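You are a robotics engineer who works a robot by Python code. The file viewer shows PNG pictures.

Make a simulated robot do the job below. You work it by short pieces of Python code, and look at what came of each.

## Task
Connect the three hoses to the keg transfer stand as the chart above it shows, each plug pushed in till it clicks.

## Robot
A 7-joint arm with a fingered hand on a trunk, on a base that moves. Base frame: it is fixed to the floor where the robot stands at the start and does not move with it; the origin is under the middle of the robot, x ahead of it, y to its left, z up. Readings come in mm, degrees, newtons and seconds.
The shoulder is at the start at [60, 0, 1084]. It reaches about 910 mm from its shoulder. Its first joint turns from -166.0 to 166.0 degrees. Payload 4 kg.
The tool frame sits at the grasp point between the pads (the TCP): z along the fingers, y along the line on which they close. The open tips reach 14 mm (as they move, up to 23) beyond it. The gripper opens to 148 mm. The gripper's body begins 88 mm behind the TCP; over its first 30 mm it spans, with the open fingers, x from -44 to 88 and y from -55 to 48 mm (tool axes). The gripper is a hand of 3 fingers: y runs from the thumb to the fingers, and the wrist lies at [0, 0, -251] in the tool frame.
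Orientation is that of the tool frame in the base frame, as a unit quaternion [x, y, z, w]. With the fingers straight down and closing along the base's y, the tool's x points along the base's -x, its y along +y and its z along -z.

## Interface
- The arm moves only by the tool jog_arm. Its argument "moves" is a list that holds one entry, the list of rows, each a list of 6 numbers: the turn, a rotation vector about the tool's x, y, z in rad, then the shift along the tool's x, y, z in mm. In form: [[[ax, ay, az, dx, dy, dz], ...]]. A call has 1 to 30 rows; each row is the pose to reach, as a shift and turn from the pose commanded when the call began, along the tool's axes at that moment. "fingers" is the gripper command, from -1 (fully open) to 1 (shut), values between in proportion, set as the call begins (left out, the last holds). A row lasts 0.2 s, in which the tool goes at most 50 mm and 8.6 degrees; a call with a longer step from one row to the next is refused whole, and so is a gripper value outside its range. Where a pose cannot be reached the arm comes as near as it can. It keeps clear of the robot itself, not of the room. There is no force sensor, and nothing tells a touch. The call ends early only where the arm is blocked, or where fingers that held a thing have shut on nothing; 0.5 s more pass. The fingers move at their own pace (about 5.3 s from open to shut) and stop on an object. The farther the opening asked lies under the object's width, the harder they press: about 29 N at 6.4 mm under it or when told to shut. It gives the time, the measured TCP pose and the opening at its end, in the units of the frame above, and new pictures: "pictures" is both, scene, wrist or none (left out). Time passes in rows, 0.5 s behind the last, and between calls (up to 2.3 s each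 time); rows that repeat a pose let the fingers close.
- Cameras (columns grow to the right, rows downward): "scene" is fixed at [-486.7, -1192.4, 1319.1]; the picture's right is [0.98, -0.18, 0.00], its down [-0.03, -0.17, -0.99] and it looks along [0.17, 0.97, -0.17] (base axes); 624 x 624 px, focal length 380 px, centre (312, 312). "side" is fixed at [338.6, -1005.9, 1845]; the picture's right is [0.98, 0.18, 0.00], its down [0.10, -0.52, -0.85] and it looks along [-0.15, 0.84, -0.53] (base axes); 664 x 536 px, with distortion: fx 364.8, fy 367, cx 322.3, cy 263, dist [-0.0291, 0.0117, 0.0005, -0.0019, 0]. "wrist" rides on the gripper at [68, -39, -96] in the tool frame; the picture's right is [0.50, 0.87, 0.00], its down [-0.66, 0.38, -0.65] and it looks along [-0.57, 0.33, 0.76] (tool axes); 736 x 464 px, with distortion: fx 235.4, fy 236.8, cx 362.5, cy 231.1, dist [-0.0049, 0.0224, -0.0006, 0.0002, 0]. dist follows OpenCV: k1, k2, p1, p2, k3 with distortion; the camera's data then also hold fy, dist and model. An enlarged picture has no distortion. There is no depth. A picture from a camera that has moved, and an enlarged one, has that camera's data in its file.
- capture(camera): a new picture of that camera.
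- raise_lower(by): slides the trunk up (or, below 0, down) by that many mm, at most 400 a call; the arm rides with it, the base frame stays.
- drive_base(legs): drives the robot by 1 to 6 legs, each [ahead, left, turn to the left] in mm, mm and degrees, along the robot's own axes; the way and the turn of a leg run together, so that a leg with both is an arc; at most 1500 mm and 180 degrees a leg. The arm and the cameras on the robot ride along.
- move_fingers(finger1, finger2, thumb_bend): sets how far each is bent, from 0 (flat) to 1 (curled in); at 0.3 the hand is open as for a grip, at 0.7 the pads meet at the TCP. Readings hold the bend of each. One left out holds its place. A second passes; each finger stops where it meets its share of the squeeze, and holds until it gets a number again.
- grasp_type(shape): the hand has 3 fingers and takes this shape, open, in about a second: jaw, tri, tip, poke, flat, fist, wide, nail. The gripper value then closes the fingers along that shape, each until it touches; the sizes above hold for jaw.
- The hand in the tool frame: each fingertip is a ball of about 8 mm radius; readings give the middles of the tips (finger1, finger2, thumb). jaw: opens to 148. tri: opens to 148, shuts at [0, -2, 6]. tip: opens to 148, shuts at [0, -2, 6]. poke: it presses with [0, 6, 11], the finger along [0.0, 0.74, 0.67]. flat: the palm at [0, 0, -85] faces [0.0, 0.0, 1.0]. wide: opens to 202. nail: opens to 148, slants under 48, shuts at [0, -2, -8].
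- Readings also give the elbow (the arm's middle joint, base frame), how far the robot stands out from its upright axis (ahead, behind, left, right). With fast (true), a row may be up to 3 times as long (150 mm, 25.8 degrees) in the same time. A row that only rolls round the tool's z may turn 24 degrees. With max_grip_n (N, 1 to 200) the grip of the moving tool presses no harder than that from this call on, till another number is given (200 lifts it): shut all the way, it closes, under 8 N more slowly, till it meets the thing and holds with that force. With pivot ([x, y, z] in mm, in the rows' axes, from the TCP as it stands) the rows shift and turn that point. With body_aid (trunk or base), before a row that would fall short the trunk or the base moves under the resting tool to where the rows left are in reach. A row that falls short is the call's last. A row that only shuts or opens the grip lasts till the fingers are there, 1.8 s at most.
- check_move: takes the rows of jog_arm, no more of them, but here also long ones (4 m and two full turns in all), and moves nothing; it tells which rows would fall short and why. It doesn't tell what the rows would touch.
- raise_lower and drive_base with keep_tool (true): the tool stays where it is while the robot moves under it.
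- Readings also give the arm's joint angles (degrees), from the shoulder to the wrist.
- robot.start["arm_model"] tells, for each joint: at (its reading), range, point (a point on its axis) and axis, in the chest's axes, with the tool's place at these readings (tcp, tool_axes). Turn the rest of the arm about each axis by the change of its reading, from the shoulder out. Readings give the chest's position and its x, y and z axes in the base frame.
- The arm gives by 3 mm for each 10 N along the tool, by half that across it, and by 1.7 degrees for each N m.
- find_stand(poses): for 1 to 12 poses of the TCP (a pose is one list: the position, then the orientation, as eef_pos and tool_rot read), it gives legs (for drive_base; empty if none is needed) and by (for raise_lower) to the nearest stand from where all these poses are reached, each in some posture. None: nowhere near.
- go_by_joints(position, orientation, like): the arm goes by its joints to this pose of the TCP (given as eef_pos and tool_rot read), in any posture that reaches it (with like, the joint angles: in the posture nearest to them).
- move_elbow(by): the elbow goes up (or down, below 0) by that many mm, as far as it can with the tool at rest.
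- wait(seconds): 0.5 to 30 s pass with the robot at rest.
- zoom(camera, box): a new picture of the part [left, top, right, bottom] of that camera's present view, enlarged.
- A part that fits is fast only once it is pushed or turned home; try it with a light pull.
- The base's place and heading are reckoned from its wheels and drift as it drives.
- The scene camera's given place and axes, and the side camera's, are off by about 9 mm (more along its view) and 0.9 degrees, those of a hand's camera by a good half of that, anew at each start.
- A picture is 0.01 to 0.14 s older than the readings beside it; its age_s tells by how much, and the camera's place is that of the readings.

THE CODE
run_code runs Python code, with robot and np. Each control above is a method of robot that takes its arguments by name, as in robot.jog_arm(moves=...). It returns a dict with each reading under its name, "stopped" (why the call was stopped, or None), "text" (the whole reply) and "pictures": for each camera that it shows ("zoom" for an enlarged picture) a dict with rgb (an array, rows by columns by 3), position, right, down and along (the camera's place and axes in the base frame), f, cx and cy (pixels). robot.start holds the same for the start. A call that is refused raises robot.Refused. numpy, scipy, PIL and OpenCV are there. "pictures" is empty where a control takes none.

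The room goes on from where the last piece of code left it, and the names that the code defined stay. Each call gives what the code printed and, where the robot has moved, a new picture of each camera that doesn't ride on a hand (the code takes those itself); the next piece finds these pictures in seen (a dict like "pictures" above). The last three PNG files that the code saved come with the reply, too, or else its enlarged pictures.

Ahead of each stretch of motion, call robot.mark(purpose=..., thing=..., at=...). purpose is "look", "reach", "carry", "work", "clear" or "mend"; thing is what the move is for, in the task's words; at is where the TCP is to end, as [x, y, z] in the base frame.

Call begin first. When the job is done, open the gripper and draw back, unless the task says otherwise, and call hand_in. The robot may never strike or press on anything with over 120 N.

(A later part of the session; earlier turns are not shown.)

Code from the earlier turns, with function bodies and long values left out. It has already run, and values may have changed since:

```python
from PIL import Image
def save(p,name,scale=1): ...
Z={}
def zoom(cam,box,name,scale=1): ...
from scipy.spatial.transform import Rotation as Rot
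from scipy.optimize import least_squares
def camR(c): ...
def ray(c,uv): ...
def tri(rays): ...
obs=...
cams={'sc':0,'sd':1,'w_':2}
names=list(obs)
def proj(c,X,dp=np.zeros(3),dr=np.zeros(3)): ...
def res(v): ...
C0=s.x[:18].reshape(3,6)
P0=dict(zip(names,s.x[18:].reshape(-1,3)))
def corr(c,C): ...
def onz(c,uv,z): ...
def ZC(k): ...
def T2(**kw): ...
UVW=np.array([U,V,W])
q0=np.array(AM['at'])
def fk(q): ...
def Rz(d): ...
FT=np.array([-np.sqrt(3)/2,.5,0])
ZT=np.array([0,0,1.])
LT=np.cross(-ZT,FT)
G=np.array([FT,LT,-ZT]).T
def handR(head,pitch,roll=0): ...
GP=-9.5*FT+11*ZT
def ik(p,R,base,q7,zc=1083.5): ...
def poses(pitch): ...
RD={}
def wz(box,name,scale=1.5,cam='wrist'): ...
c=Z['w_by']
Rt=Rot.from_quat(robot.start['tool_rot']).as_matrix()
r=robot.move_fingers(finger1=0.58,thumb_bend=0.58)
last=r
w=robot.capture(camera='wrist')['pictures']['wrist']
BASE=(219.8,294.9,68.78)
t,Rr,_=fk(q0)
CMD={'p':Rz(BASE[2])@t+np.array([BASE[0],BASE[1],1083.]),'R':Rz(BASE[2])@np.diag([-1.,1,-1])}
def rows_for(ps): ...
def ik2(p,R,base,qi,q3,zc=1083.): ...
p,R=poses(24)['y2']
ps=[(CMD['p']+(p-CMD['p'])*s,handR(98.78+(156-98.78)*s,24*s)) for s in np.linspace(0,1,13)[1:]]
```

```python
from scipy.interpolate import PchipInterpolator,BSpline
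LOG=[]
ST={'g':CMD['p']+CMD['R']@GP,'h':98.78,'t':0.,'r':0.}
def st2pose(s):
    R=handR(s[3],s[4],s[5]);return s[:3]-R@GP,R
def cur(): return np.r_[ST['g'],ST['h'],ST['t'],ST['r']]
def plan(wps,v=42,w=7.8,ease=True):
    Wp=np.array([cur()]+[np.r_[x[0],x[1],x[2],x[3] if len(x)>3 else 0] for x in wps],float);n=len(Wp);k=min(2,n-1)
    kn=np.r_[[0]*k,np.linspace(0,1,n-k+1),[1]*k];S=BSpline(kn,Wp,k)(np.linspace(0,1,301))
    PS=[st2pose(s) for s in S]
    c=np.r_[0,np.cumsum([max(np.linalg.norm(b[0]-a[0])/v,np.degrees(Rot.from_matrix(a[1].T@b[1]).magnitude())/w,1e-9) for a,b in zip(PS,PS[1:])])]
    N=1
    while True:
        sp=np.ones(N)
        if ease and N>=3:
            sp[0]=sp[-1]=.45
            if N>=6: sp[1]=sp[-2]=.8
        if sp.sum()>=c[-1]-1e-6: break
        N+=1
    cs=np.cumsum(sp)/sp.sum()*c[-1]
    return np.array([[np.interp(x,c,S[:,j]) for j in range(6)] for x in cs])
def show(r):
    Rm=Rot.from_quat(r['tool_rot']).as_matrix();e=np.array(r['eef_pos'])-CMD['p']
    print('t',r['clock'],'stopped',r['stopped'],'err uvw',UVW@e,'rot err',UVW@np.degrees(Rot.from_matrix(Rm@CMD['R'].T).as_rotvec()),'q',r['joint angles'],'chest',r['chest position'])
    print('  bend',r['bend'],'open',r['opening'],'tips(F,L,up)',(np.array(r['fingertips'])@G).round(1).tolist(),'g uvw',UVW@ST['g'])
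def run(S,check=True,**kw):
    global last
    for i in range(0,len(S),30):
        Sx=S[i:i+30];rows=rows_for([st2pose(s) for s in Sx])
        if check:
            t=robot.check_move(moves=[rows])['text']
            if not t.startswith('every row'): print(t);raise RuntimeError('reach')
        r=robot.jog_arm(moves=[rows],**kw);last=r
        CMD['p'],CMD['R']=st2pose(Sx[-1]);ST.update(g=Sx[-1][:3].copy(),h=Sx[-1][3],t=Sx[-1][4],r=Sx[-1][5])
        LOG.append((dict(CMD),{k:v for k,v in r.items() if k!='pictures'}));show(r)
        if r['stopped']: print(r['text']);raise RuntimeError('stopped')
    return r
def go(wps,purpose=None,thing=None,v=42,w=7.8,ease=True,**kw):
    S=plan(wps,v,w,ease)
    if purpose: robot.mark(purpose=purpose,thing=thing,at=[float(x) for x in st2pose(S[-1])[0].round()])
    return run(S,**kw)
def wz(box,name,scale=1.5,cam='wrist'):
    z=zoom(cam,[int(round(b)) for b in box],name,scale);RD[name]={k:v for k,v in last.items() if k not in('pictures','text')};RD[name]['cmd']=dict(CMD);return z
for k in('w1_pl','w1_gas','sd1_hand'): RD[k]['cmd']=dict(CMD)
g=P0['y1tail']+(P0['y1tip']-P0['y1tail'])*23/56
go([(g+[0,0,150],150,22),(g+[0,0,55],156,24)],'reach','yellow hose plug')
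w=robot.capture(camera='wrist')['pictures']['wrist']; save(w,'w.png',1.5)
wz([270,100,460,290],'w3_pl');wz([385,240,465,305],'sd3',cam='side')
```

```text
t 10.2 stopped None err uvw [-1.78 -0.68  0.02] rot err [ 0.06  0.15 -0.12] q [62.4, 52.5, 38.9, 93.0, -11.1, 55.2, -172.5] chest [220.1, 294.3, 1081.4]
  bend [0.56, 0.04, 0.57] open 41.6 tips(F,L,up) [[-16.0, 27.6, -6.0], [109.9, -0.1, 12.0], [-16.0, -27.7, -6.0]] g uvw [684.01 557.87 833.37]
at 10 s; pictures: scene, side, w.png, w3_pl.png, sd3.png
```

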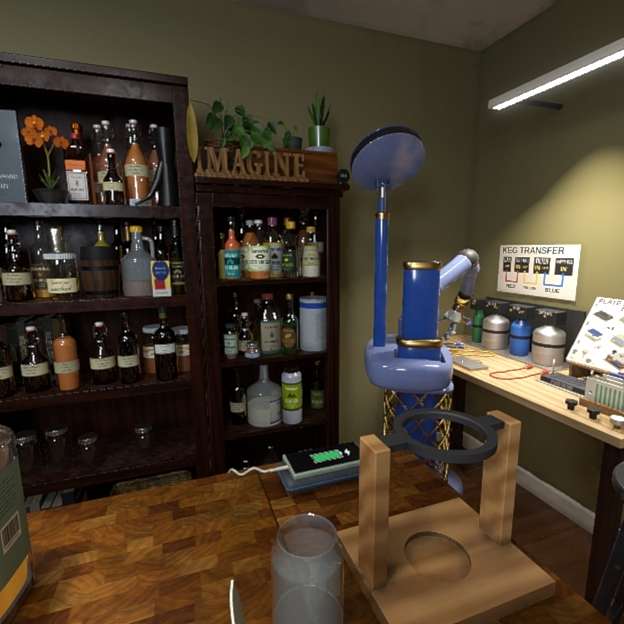

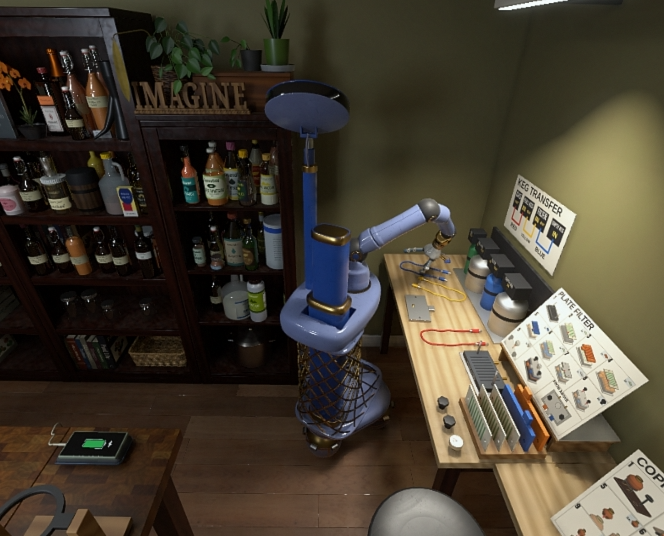

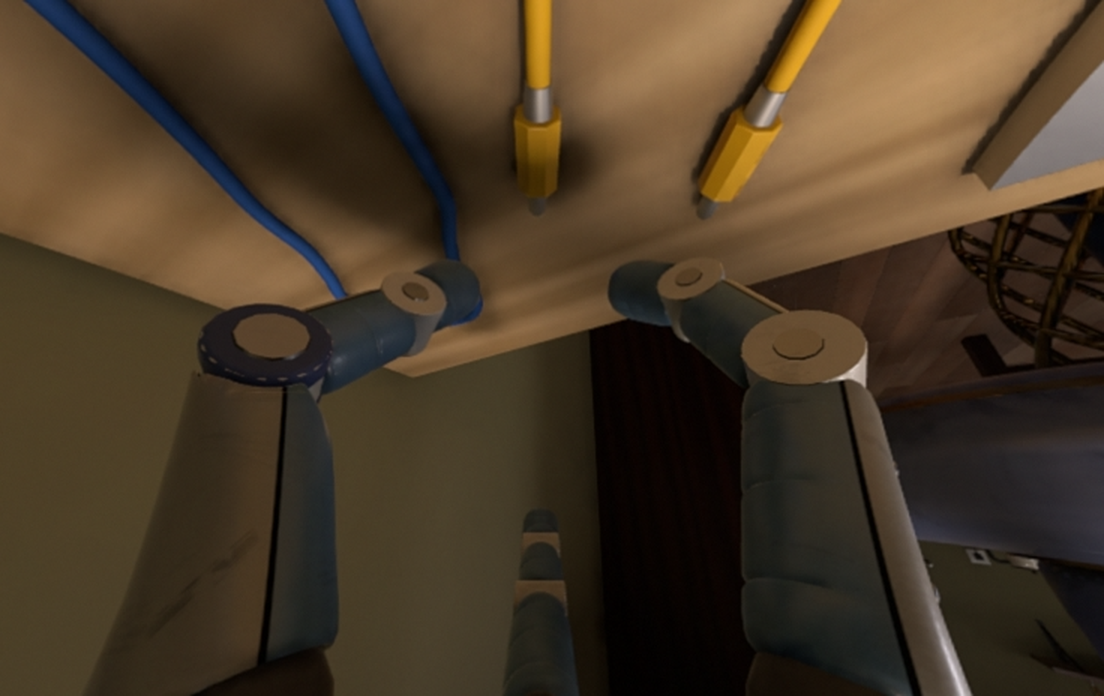

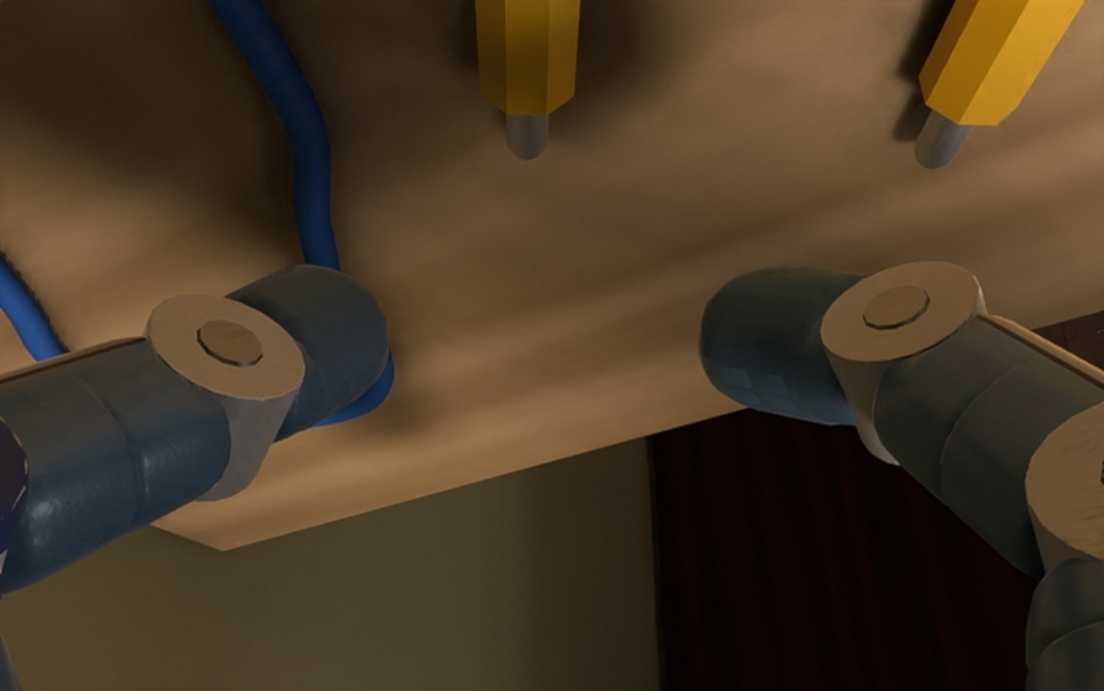

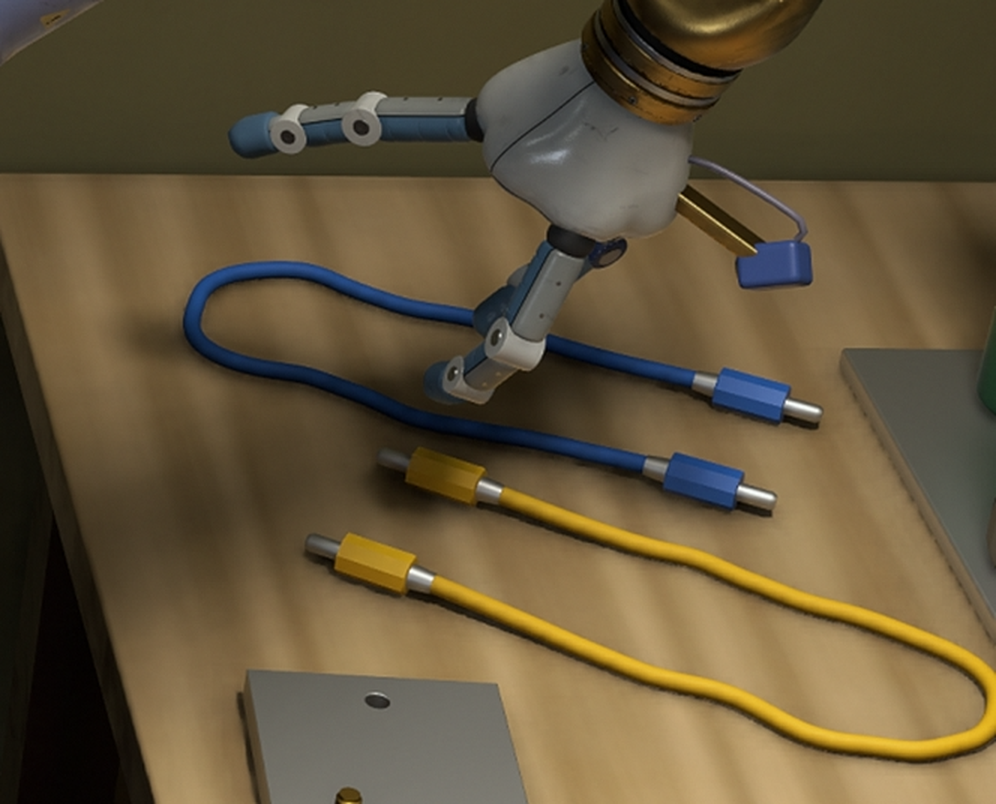

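```python
wz([330,35,550,165],'w3_a');wz([200,150,600,400],'w3_b');wz([420,290,510,380],'sc3',cam='scene')
```

```text
at 10 s; pictures: w3_a.png, w3_b.png, sc3.png
```

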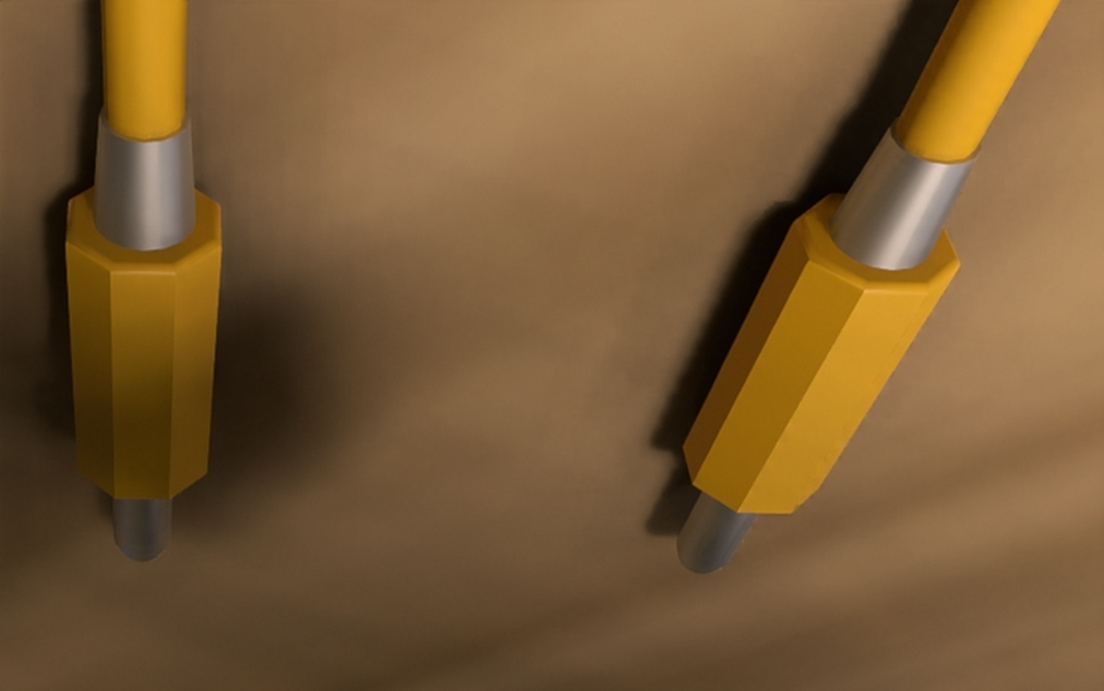

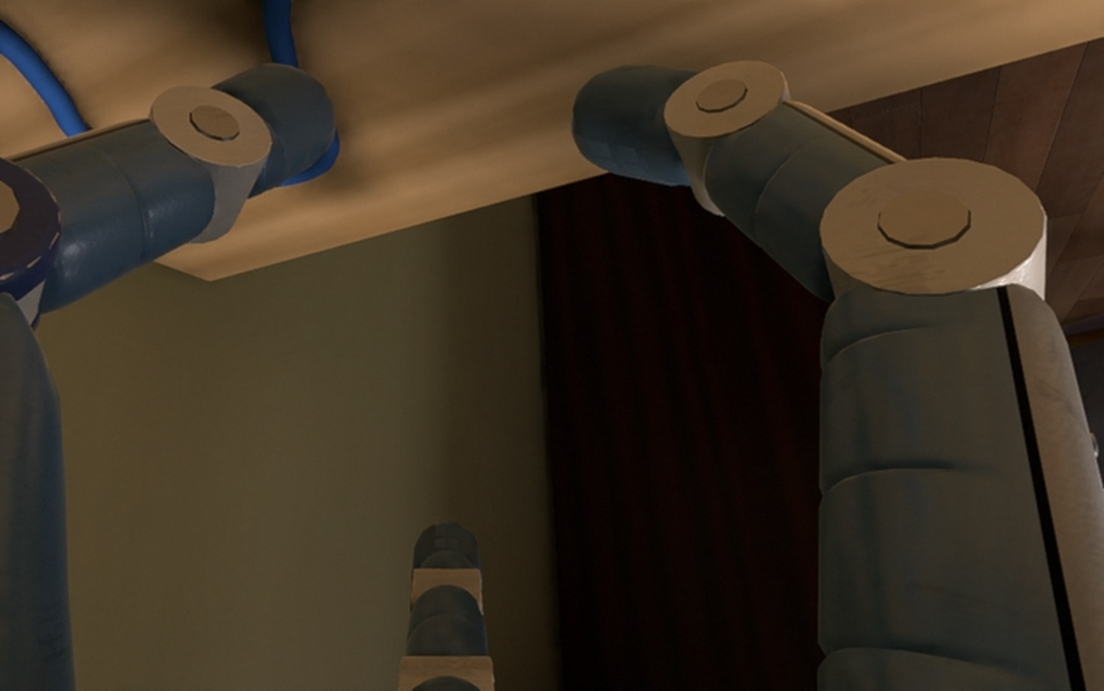

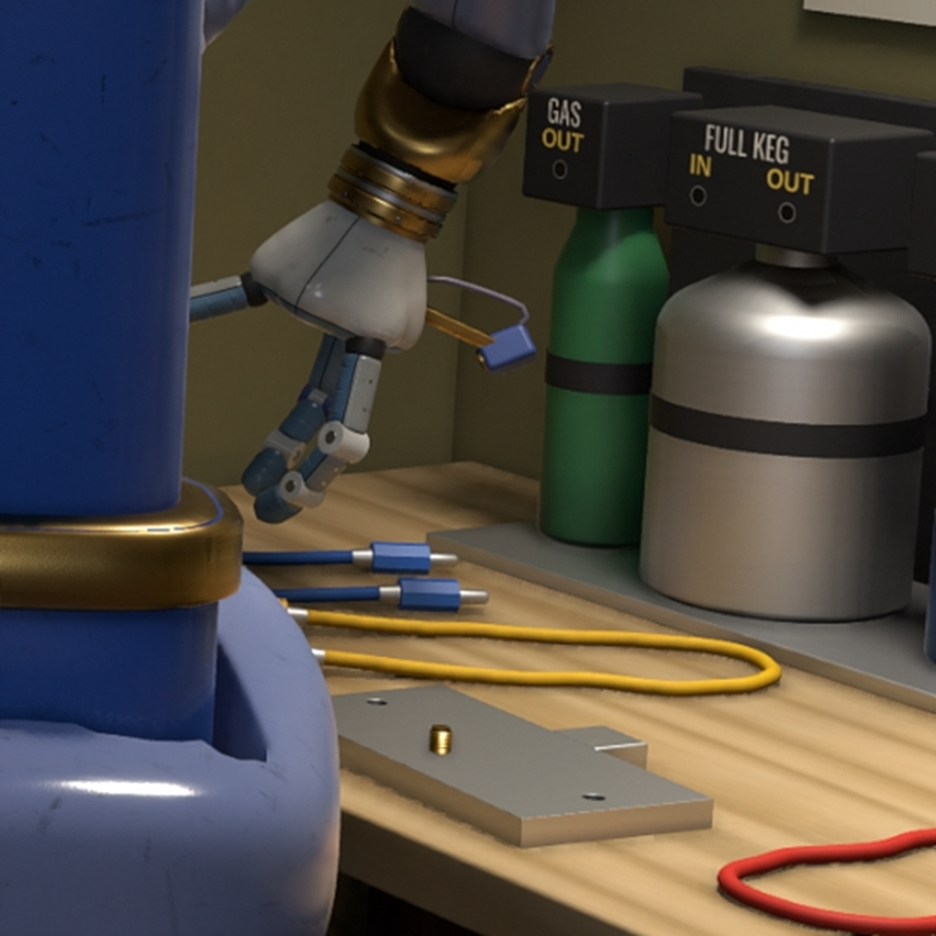

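```python
import cv2
# nominal wrist camera in the tool frame
a=np.arcsin(0.653);RC=np.array([LT,np.cos(a)*FT-np.sin(a)*ZT,np.sin(a)*FT+np.cos(a)*ZT]).T;PC=np.array([67.8,-39.1,-96.])
Z['w0']=dict(robot.start['pictures'].get('wrist',w))
STARTP={'p':np.array([348.4,-70,1199.7]),'R':np.diag([-1.,1,-1])}
POSE={'s':STARTP,'1':RD['w1_pl']['cmd'],'3':RD['w3_a']['cmd']}
VP={'w0':'s','w_ports':'s','w_by':'s','w_red':'s','sc_hand':'s','sd_hand':'s','w1_pl':'1','w1_gas':'1','sd1_hand':'1','w3_a':'3','w3_b':'3','w3_pl':'3','sd3':'3','sc3':'3'}
def und(uv):
    K=np.array([[235.4,0,362.5],[0,236.8,231.1],[0,0,1]]);return cv2.undistortPoints(np.array([[uv]],float)/1.5,K,np.array([-0.0049,0.0224,-0.0006,0.0002,0]),P=K)[0,0]*1.5
OW={k:dict(v) for k,v in obs.items() if not(k[0] in'byr' and k[1] in '12')}
OW['gas']['w1_gas']=(348.5,339.5);OW['gas']['sc3']=(560,169);OW['fkin']['sc3']=(698.5,195.5);OW['fkout']['sc3']=(787.5,212.5)
OH={'Af3':{'w0':und((841,227)),'sc_hand':(197,711),'sd_hand':(289,450),'sd1_hand':(363,504)},
'Af2':{'w0':und((887,341)),'sc_hand':(245,606),'sd_hand':(320,385),'sd1_hand':(390,441)},
'At3':{'w1_gas':(868,124),'sc_hand':(636,738),'sd1_hand':(619,506)},
'At2':{'w1_gas':(712,561),'sc_hand':(612,623),'sd1_hand':(604,442)},
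'Bf3':{'w3_b':(721,95),'sd3':(454,378),'sc3':(290,488)},
'Bf2':{'w3_b':(922,217),'sd3':(497,337),'sc3':(331,437)}}
tp=np.array(last['fingertips']);tA=np.array(robot.start['fingertips'])
OK_=[(tp[0],'w3_b',(625,116)),(tp[2],'w3_b',(283,113)),(tp[1],'w3_b',(447,551)),(tp[1],'sd3',(247,137)),(tp[0],'sc3',(272,505)),(tp[2],'sc3',(259,478)),
 (tA[0],'sc_hand',(175,777)),(tA[2],'sc_hand',(667,814)),(tA[1],'sc_hand',(590,766)),(tA[0],'sd_hand',(286,487)),(tA[2],'sd_hand',(470,722)),(tA[1],'sd_hand',(694,529)),(tA[0],'sd1_hand',(343,541)),(tA[2],'sd1_hand',(627,543)),(tA[1],'sd1_hand',(444,451))]
# plug features: (station, lateral, up) ; station 0 tail,1 body rear,2 body front,3 tip
e8=np.tan(np.pi/8)
OP={k:[((3,0,0),v,uv) for v,uv in obs[k+'tip'].items()]+[((0,0,0),v,uv) for v,uv in obs[k+'tail'].items()] for k in 'y1 y2 b1 b2 r1 r2'.split()}
OP['y1']+=[((2,-e8,1),'w3_a',(114,498)),((2,e8,1),'w3_a',(171,498)),((2,-1,e8),'w3_a',(77,470)),((2,1,e8),'w3_a',(208,472)),((1,-e8,1),'w3_a',(111,272)),((1,e8,1),'w3_a',(176,272)),((1,-1,e8),'w3_a',(67,240)),((1,1,e8),'w3_a',(221,243)),((0,0,0),'w3_a',(145,117)),((0,0,0),'w1_pl',(455,360)),((3,0,0),'w1_pl',(614,460)),((0,0,0),'sd3',(501,495)),((3,0,0),'sd3',(378,455))]
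OP['y2']+=[((2,-e8,1),'w3_a',(738,512)),((2,e8,1),'w3_a',(793,513)),((2,-1,e8),'w3_a',(693,485)),((2,-1,-e8),'w3_a',(683,448)),((1,-e8,1),'w3_a',(863,291)),((1,e8,1),'w3_a',(925,294)),((1,-1,e8),'w3_a',(806,260)),((1,1,e8),'w3_a',(960,264)),((1,-1,-e8),'w3_a',(793,224)),((0,0,0),'w1_pl',(539,115)),((3,0,0),'w1_pl',(711,239)),((0,0,0),'sd3',(432,584)),((3,0,0),'sd3',(305,542))]
OP['b2']+=[((0,0,0),'w1_pl',(278,435)),((3,0,0),'w1_pl',(102,344))]
OP['b1']+=[((0,0,0),'w1_pl',(237,630))]
def rv(x): return Rot.from_rotvec(x).as_matrix()
def mkcam(view,cal,pose=None):
    z=Z[view];c={k:z[k] for k in('f','cx','cy')};c['fy']=z.get('fy',z['f'])
    if view[0]=='w':
        p,R=pose;c['p']=p+R@(PC+RC@cal[2,:3]);c['R']=R@RC@rv(cal[2,3:])
    else:
        j=cams[view[:2]];R=camR(z);c['p']=np.array(z['position'])+R@cal[j,:3];c['R']=R@rv(cal[j,3:])
    return c
def pj(c,X):
    p=(np.asarray(X)-c['p'])@c['R'];return 1.5*np.stack([c['cx']+c['f']*p[...,0]/p[...,2],c['cy']+c['fy']*p[...,1]/p[...,2]],-1)
def ry(c,uv):
    d=c['R']@np.array([(uv[0]/1.5-c['cx'])/c['f'],(uv[1]/1.5-c['cy'])/c['fy'],1]);return c['p'],d/np.linalg.norm(d)
def BA():
    global CAL,PW,PHd,PL,DIM,PS
    pk=list(POSE);wk=list(OW);hk=list(OH);lk=list(OP)
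    x0=np.r_[C0.ravel(),np.zeros(6*len(pk)),np.ravel([P0[k] for k in wk]),np.ravel([[60,20,-30] if k[1]=='f' else [10,-70,-30] for k in hk]),
      np.ravel([np.r_[P0[k[:2]+'tail'],np.arctan2(*(P0[k[:2]+'tip']-P0[k[:2]+'tail'])[1::-1])] for k in lk]),10.5,41,56,8]
    def un(x):
        i=18;cal=x[:18].reshape(3,6);d=x[i:i+6*len(pk)].reshape(-1,6);i+=d.size
        ps={k:(POSE[k]['p']+d[j,:3],rv(d[j,3:])@POSE[k]['R']) for j,k in enumerate(pk)}
        pw=x[i:i+3*len(wk)].reshape(-1,3);i+=pw.size;ph=x[i:i+3*len(hk)].reshape(-1,3);i+=ph.size;pl=x[i:i+4*len(lk)].reshape(-1,4)
        return cal,d,ps,dict(zip(wk,pw)),dict(zip(hk,ph)),dict(zip(lk,pl)),x[-4:]
    def f(x,lab=None):
        cal,d,ps,pw,ph,pl,dim=un(x);r=[];cc={}
        def add(view,X,uv,spx,smm,name):
            if view not in cc: cc[view]=mkcam(view,cal,ps.get(VP.get(view)))
            c=cc[view];sc=1.5*c['f']/np.linalg.norm(X-c['p']);e=(pj(c,X)-uv);r.extend(e/np.hypot(spx,smm*sc))
            if lab is not None and np.abs(r[-2:]).max()>2: lab.append((name,view,e.round(1)))
        for k in wk:
            for v,uv in OW[k].items(): add(v,pw[k],uv,.8 if k in names[:6] or k[0]=='h' else 2,.1,k)
        for k in hk:
            for v,uv in OH[k].items(): p,R=ps[VP[v]];add(v,p+R@ph[k],uv,1.2,.2,k)
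        for X,v,uv in OK_: p,R=ps[VP[v]];add(v,p+R@X,uv,1.5,1.0,'tip')
        for k in lk:
            Rp=Rz(np.degrees(pl[k][3]))
            for (s_,l,u_),v,uv in OP[k]: add(v,pl[k][:3]+Rp@[[0,*dim[:3]][s_],l*dim[3],u_*dim[3]],uv,1.5,.1 if s_ in(1,2) else .4,k)
        for j,(sp,sr) in enumerate([(10,.8),(10,.8),(3.2,.3)]): r+=list(cal[j,:3]/sp)+list(cal[j,3:]/np.radians(sr))
        for j,k in enumerate(pk): r+=list(d[j]/([8,8,.8,.002,.002,.015] if k=='s' else [.7,.7,.7,.0025,.0025,.0025]))
        zz=np.array([pw[k][2] for k in names[:6]]);r+=list((zz-zz.mean())/.2);zz=np.array([pl[k][2] for k in lk]);r+=list((zz-zz.mean())/.3)
        return np.array(r)
    s=least_squares(f,x0,x_scale='jac');CAL,d,PS,PW,PHd,PL,DIM=un(s.x);lab=[];f(s.x,lab)
    print('cost',s.cost,len(s.fun)-len(x0),lab);print(np.c_[CAL[:,:3],np.degrees(CAL[:,3:])]);print(np.c_[d[:,:3],np.degrees(d[:,3:])]);print('dim',DIM)
    for k in names[:6]: print(k,UVW@PW[k])
    for k in lk: print(k,PL[k][:3],np.degrees(PL[k][3]))
    sd=np.sqrt(np.diag(np.linalg.inv(s.jac.T@s.jac)));print('sd plug',un(sd)[5][lk[0]],'cam',sd[12:18])
BA()
for k in PHd: print(k,PHd[k],PHd[k]@np.array([[.866,.5,0],[.5,-.866,0]]).T)
```

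```text
cost 220.26139767261662 220 [('Bf3', 'w3_b', array([-0.9,  6. ])), ('Bf3', 'sd3', array([4.1, 3.2])), ('Bf3', 'sc3', array([1.4, 6.4])), ('Bf2', 'w3_b', array([-1.5,  6.5])), ('Bf2', 'sd3', array([3.8, 5.9])), ('Bf2', 'sc3', array([1.4, 5.8])), ('tip', 'sc3', array([ -1.2, -10.5])), ('tip', 'sc3', array([ 0.3, -7.1])), ('tip', 'sc_hand', array([-2.2,  6.9])), ('tip', 'sc_hand', array([-7. , -0.2])), ('y1', 'sc_by', array([-3.9, -0.7])), ('y1', 'w3_a', array([  0.2, -17.7])), ('y1', 'w1_pl', array([0.9, 4.9])), ('y1', 'w1_pl', array([-2.2,  4. ])), ('y2', 'w1_pl', array([ 4.1, -2.5])), ('y2', 'w1_pl', array([-0.3, -4.6])), ('b2', 'w_by', array([0.2, 3.7])), ('r1', 'w_red', array([-3.4,  1.1]))]
[[-26.44 -12.29 -11.63   0.06   0.63   1.01]
 [-19.87  -0.67 -10.75   0.34   1.09   0.67]
 [ -0.8    1.14   6.25   0.77   0.38  -0.12]]
[[ -3.97 -10.83  -0.33  -0.04  -0.16  -0.82]
 [  1.48  -0.77  -1.4    0.28   0.22   0.21]
 [ -1.22   0.94   1.55  -0.44  -0.55  -0.03]]
dim [12.59 42.81 55.87  8.72]
gas [929.03 608.85 980.13]
fkin [927.82 509.16 980.09]
fkout [927.21 449.41 980.09]
fin [924.89 348.81 980.12]
fout [923.79 288.62 980.15]
ekin [921.61 158.24 980.09]
y1 [606.84 656.17 765.11] 155.20152931943383
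y2 [571.99 580.4  766.46] 154.89599132028505
b1 [699.46 762.34 765.37] -21.730517008992162
b2 [670.59 688.47 765.21] -20.940420444192004
r1 [769.02 278.33 765.44] 9.085139240885319
r2 [780.73 199.61 765.38] 8.809667117720013
sd plug [0.78 0.76 0.87 0.  ] cam [0.47 0.4  0.59 0.   0.   0.  ]
Af3 [ 69.87  33.3  -16.63] [77.16  6.1 ]
Af2 [ 59.9   26.69 -48.77] [65.22  6.84]
At3 [  6.43 -78.31 -16.15] [-33.59  71.03]
At2 [  6.86 -65.91 -47.92] [-27.01  60.51]
Bf3 [40.17 25.18 -0.78] [47.38 -1.72]
Bf2 [ 48.92  32.31 -35.52] [58.52 -3.52]
at 10 s; pictures: none, as the robot has not moved
```

```python
Bback={k:OH[k].pop('w3_b') for k in('Bf3','Bf2')}
BA()
for k in PHd: print(k,PHd[k],PHd[k]@np.array([[.866,.5,0],[.5,-.866,0]]).T)
def plugpts(dim=None):
    dim=DIM if dim is None else dim
    o=np.array([(-e8,1),(e8,1),(1,e8),(1,-e8),(e8,-1),(-e8,-1),(-1,-e8),(-1,e8)])*dim[3]
    A=np.c_[[dim[0]]*8,o];B=np.c_[[dim[1]]*8,o];L=[]
    for i in range(8): L+=[(A[i],A[(i+1)%8]),(B[i],B[(i+1)%8]),(A[i],B[i])]
    L.append((np.zeros(3),np.array([dim[2],0,0])));return np.array(L)
def overlay(view,c,segs,name,pts=()):
    im=np.array(Image.fromarray(Z[view]['rgb']).resize((int(Z[view]['rgb'].shape[1]*1.5),int(round(Z[view]['rgb'].shape[0]*1.5))),Image.LANCZOS))
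    for a_,b_ in segs:
        cv2.line(im,tuple(((pj(c,a_)-.5)*16).astype(int).tolist()),tuple(((pj(c,b_)-.5)*16).astype(int).tolist()),(0,255,0),1,cv2.LINE_AA,4)
    for X,rad in pts:
        cv2.circle(im,tuple(((pj(c,X)-.5)*16).astype(int).tolist()),int(16*rad*1.5*c['f']/((X-c['p'])@c['R'][:,2])),(255,0,255),1,cv2.LINE_AA,4)
    Image.fromarray(im).save(name)
segs=np.concatenate([plugpts()@Rz(np.degrees(PL[k][3])).T+PL[k][:3] for k in('y1','y2','b1','b2')])
for v in('w1_pl','sd3','sc3'):
    p,R=PS[VP[v]];overlay(v,mkcam(v,CAL,PS[VP[v]]),segs,'o_'+v+'.png',[(p+R@t,8) for t in tp] if VP[v]=='3' else [])
```

```text
cost 61.54747249289732 216 [('b2', 'w_by', array([-0.2,  3.4]))]
[[-20.84  -6.31  -0.87   0.17   0.57   0.65]
 [-17.81  -1.86  -1.04   0.29   1.14   0.26]
 [ -0.39  -1.07   6.82   0.31   0.35  -0.51]]
[[-1.58 -5.64 -0.49 -0.   -0.04 -0.95]
 [ 1.01 -0.16 -0.37 -0.05  0.05  0.19]
 [-0.81  0.2   0.7  -0.01 -0.04  0.07]]
dim [10.39 39.68 56.05  8.31]
gas [927.52 610.49 984.34]
fkin [926.48 511.3  984.29]
fkout [926.1  451.96 984.29]
fin [924.18 352.06 984.32]
fout [923.31 292.25 984.34]
ekin [921.63 162.68 984.28]
y1 [607.84 655.81 769.1 ] 155.49594467128685
y2 [574.49 583.44 769.2 ] 155.74560105787103
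b1 [699.79 764.3  769.2 ] -20.566921868836904
b2 [671.13 690.36 769.08] -20.367480896647773
r1 [770.73 283.32 769.28] 9.635286650828396
r2 [782.62 205.02 769.24] 9.32864265083786
sd plug [0.78 0.76 0.89 0.  ] cam [0.47 0.42 0.59 0.   0.   0.  ]
Af3 [ 70.72  32.46 -15.45] [77.47  7.25]
Af2 [ 61.08  25.9  -47.42] [65.85  8.11]
At3 [  7.23 -78.05 -15.42] [-32.76  71.2 ]
At2 [  7.99 -65.74 -46.94] [-25.95  60.93]
Bf3 [36.94 29.52 -7.79] [46.75 -7.1 ]
Bf2 [ 44.16  35.36 -42.05] [55.92 -8.54]
at 10 s; pictures: o_w1_pl.png, o_sd3.png, o_sc3.png
```

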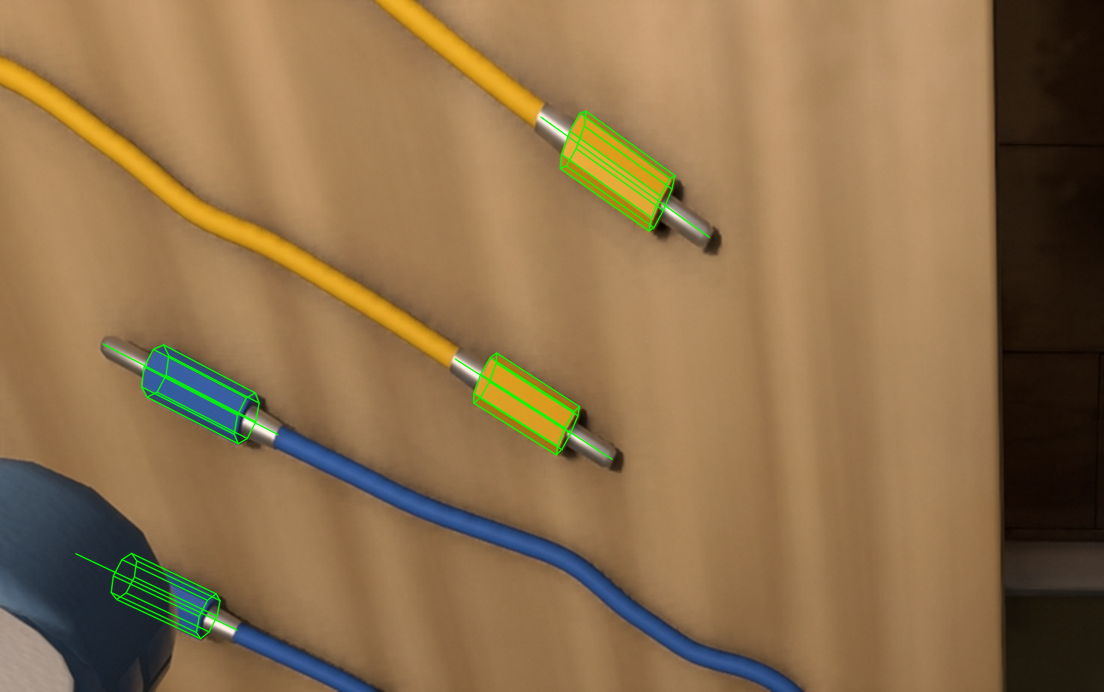

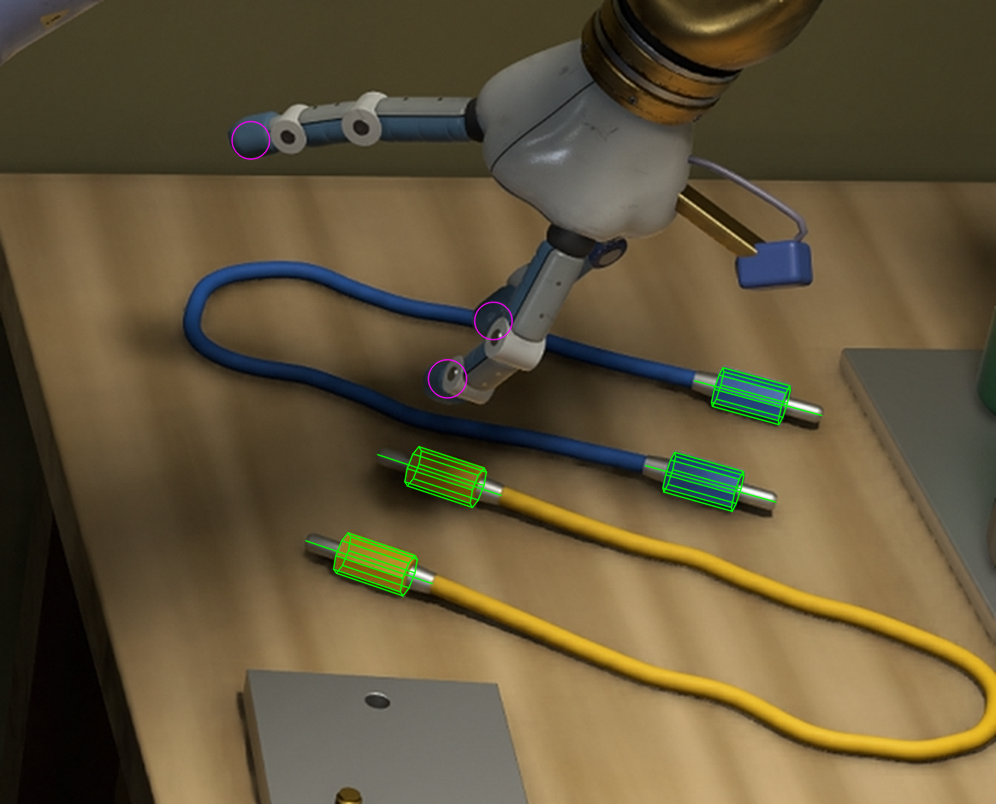

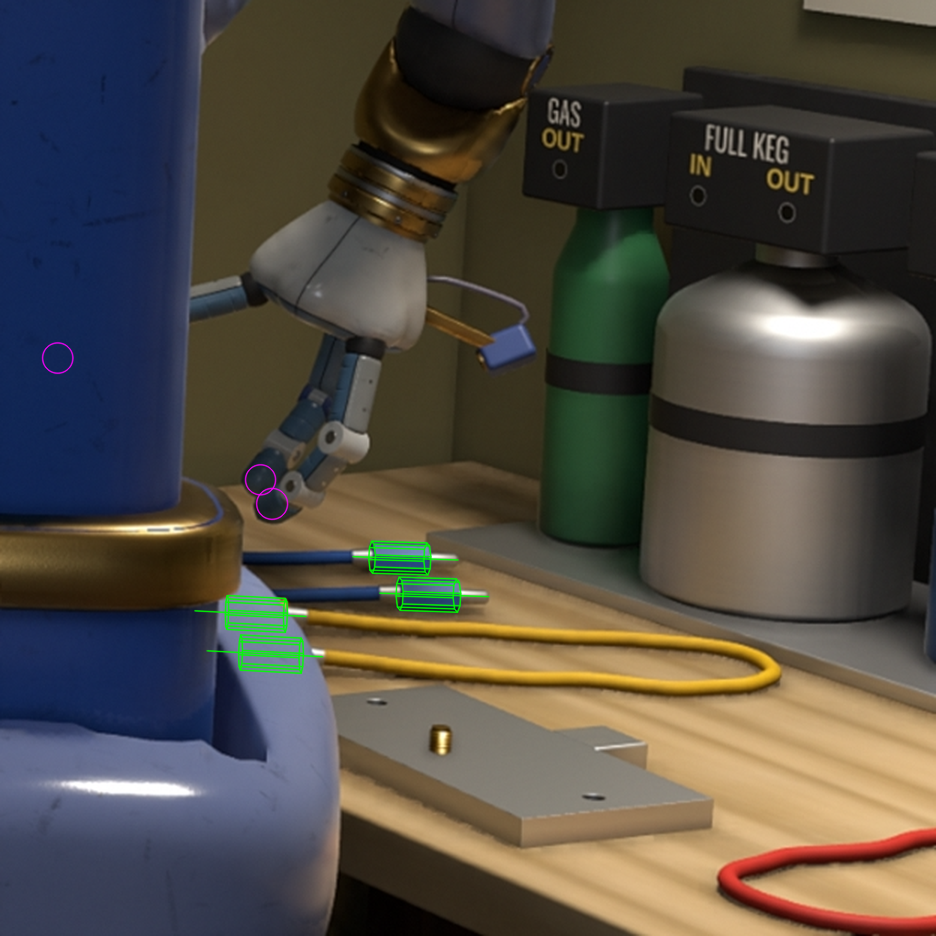

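```python
def mf(**kw):
    global last
    last=robot.move_fingers(**kw);show(last);return last
mf(finger1=0.615,thumb_bend=0.615)
GP=-9.4*FT+6*ZT;ST['g']=CMD['p']+CMD['R']@GP
OFF=np.array([-.8,.2,.7])
h=np.degrees(PL['y1'][3]);g=PL['y1'][:3]+Rz(h)@[21,0,0]-OFF
go([(g+[0,0,25],h,21),(g+[0,0,1.3],h,21)],'reach','yellow hose plug',v=20)
wz([270,130,460,250],'w4');wz([395,255,455,303],'sd4',cam='side')
```

```text
t 11.1 stopped None err uvw [-1.69 -0.79  0.42] rot err [ 0.06  0.02 -0.29] q [62.5, 52.4, 38.9, 93.1, -11.1, 55.1, -172.4] chest [220.1, 294.3, 1081.4]
  bend [0.61, 0.04, 0.61] open 28.4 tips(F,L,up) [[-12.0, 21.5, -5.8], [109.9, -0.1, 12.0], [-13.0, -21.8, -6.3]] g uvw [684.01 557.87 833.37]
t 12.6 stopped None err uvw [ 0.21 -1.12  3.03] rot err [ 0.21 -0.03 -0.12] q [66.1, 64.3, 45.7, 91.6, -29.9, 50.9, -161.4] chest [220.0, 293.1, 1083.7]
  bend [0.61, 0.04, 0.61] open 27.7 tips(F,L,up) [[-12.0, 21.5, -5.8], [109.9, -0.1, 12.0], [-12.6, -20.3, -6.2]] g uvw [694.   554.29 769.7 ]
at 13 s; pictures: scene, side, w4.png, sd4.png
```

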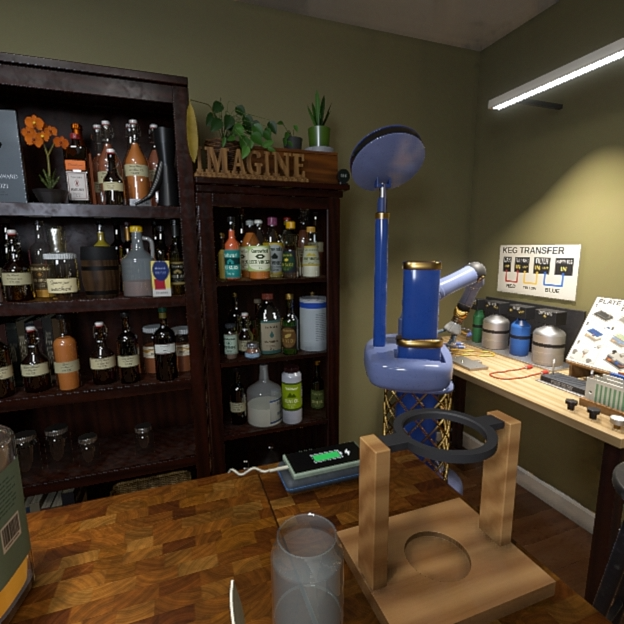

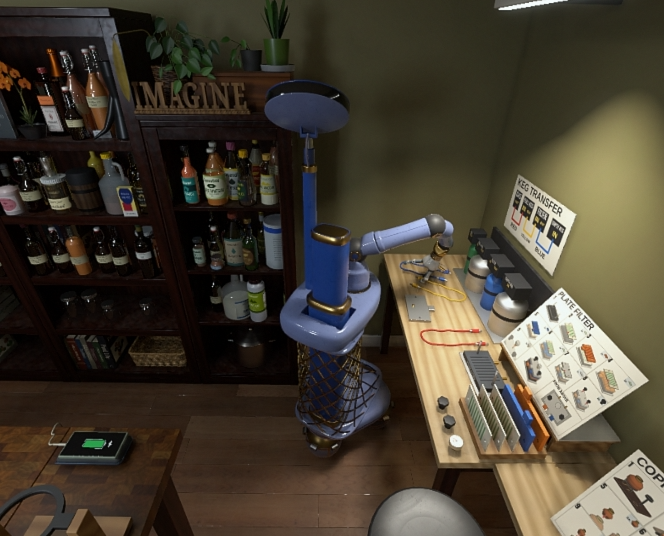

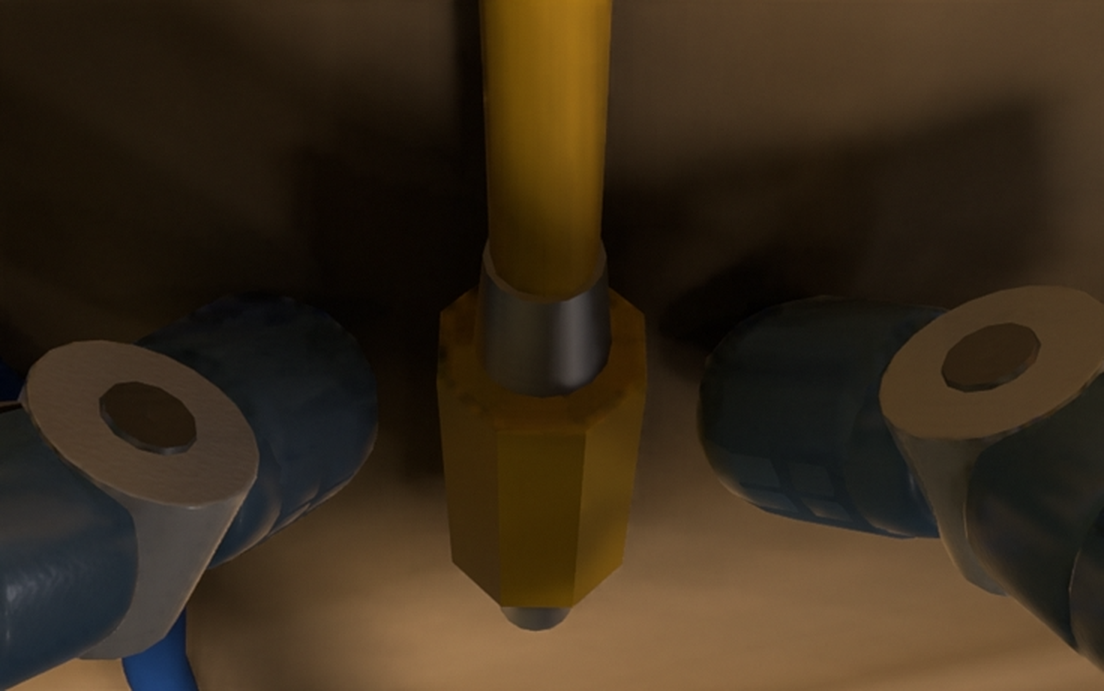

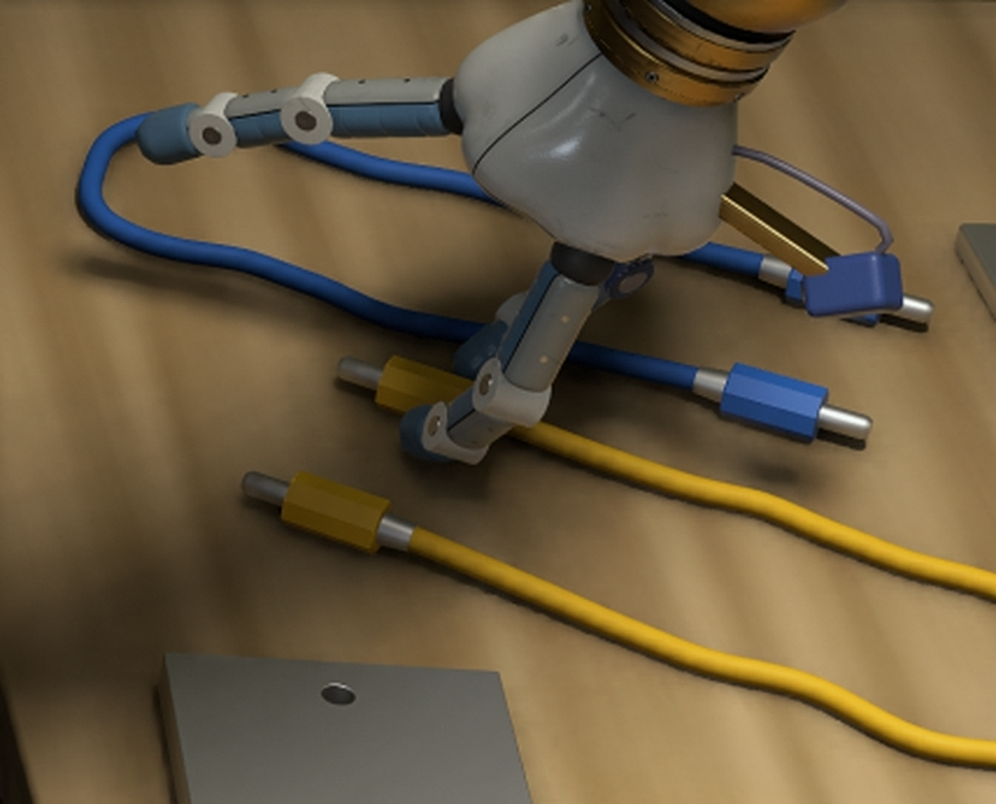

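```python
def hcam(view,pitch=None):
    # wrist camera in the level grip frame (x ahead, y left, z up; origin at the grip point)
    R=handR(0,ST['t'] if pitch is None else pitch);return mkcam(view,CAL,(-R@GP,R))
def plugR(x): return Rot.from_euler('ZYX',[x[3],-x[4],x[5]],degrees=True).as_matrix()
def pnp(view,pts,prior=None):
    c=hcam(view);M=np.array([[[0,*DIM[:3]][s_]-21,l*DIM[3],u_*DIM[3]] for (s_,l,u_),_ in pts]);uv=np.array([p for _,p in pts],float)
    def f(x):
        r=(pj(c,M@plugR(x).T+x[:3])-uv).ravel()
        return r if prior is None else np.r_[r,x[4:6]*prior]
    s=least_squares(f,np.zeros(6));print('plug x,y,z,yaw,noseup,roll',s.x,'rms',np.sqrt(np.mean(s.fun**2)).round(2));return s.x
K8=[(2,-e8,1),(2,e8,1),(2,-1,e8),(2,1,e8),(1,-e8,1),(1,e8,1),(1,-1,e8),(1,1,e8)]
pts=list(zip(K8,[(501,606),(574,606),(452,561),(623,563),(497,434),(584,435),(438,380),(647,383)]))
x=pnp('w4',pts);x=pnp('w4',pts,30)
def tipsL():
    R=handR(0,ST['t']);return (np.array(last['fingertips'])-GP)@R.T
print(tipsL())
Z['w4']['rgb']=(255*(Z['w4']['rgb']/255.)**.55).astype(np.uint8)
overlay('w4',hcam('w4'),(plugpts()-[21,0,0])@plugR(x).T+x[:3],'o.png',[(t,8) for t in tipsL()])
for c_,r_ in LOG:
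    t,Rr,_=fk(np.array(r_['joint angles']));print(UVW@(Rz(BASE[2])@t+[BASE[0],BASE[1],1083]-c_['p']),r_['trunk travel left (down, up)'])
```

```text
plug x,y,z,yaw,noseup,roll [ 2.37  0.49 -2.47 -0.06 -0.45  0.29] rms 0.84
plug x,y,z,yaw,noseup,roll [ 3.06  0.46 -2.9  -0.09 -0.01  0.  ] rms 0.97
[[ -2.47  21.46  -0.74]
 [104.92  -0.06  59.56]
 [ -2.96 -20.3   -1.35]]
[-1.15  1.11  0.75] [-519.0, 71.0]
[ 1.65 -0.02  1.22] [-519.0, 71.0]
at 13 s; pictures: o.png
```

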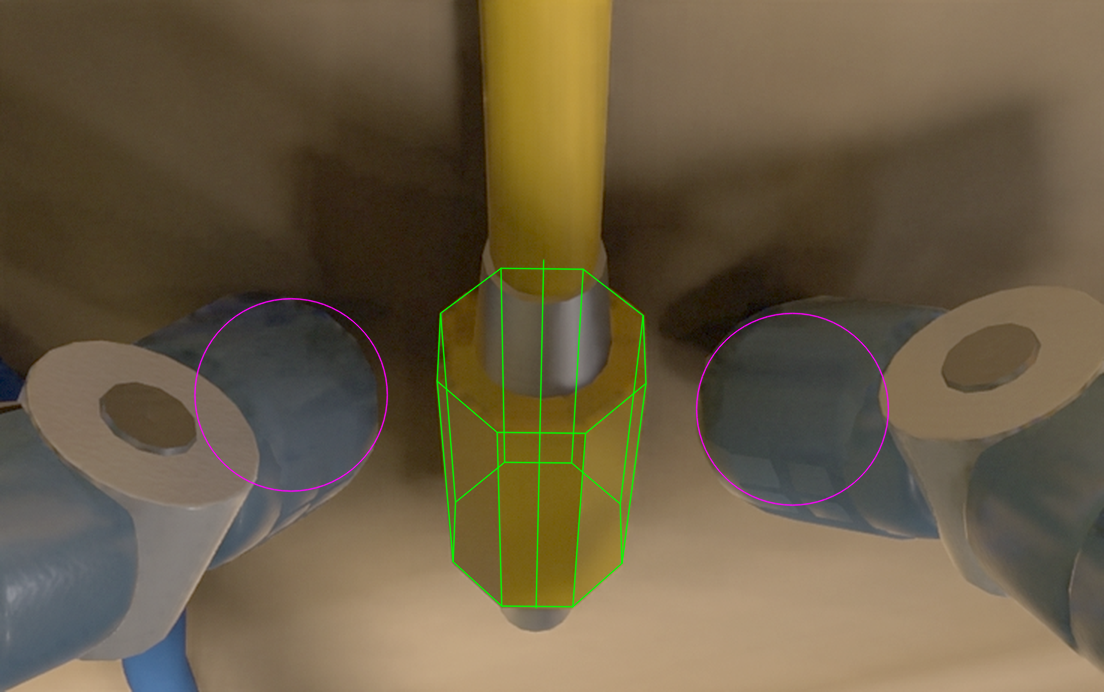

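```python
go([(ST['g']+Rz(ST['h'])@[1.5,0,-2],ST['h'],21)],'reach','yellow hose plug')
mf(finger1=0.69,thumb_bend=0.69)
def wzb(box,name,gam=.6,**kw):
    z=wz(box,name,**kw);z['rgb']=(255*(z['rgb']/255.)**gam).astype(np.uint8);save(z,name+'.png',1.5);return z
wzb([270,130,460,250],'w5');wzb([395,255,455,303],'sd5',cam='side');print(tipsL())
```

```text
t 13.3 stopped None err uvw [ 1.61 -2.2   3.43] rot err [ 0.16 -0.43 -0.26] q [66.0, 64.3, 45.6, 91.9, -30.1, 50.4, -161.2] chest [220.0, 292.9, 1083.7]
  bend [0.62, 0.04, 0.61] open 26.5 tips(F,L,up) [[-11.5, 20.9, -5.1], [109.9, -0.1, 12.0], [-12.1, -20.3, -5.7]] g uvw [692.76 555.13 767.7 ]
t 14.6 stopped None err uvw [-0.11 -2.21  2.93] rot err [-0.11 -0.07 -0.08] q [66.0, 64.2, 45.6, 91.8, -30.0, 50.9, -161.2] chest [219.8, 292.6, 1083.6]
  bend [0.65, 0.04, 0.67] open 13.4 tips(F,L,up) [[-3.5, 14.1, -9.2], [109.9, -0.1, 12.0], [-8.1, -14.0, -7.8]] g uvw [692.76 555.13 767.7 ]
[[  6.66  14.14  -0.87]
 [104.92  -0.06  59.56]
 [  1.86 -14.03  -1.21]]
at 15 s; pictures: scene, side, w5.png, sd5.png
```

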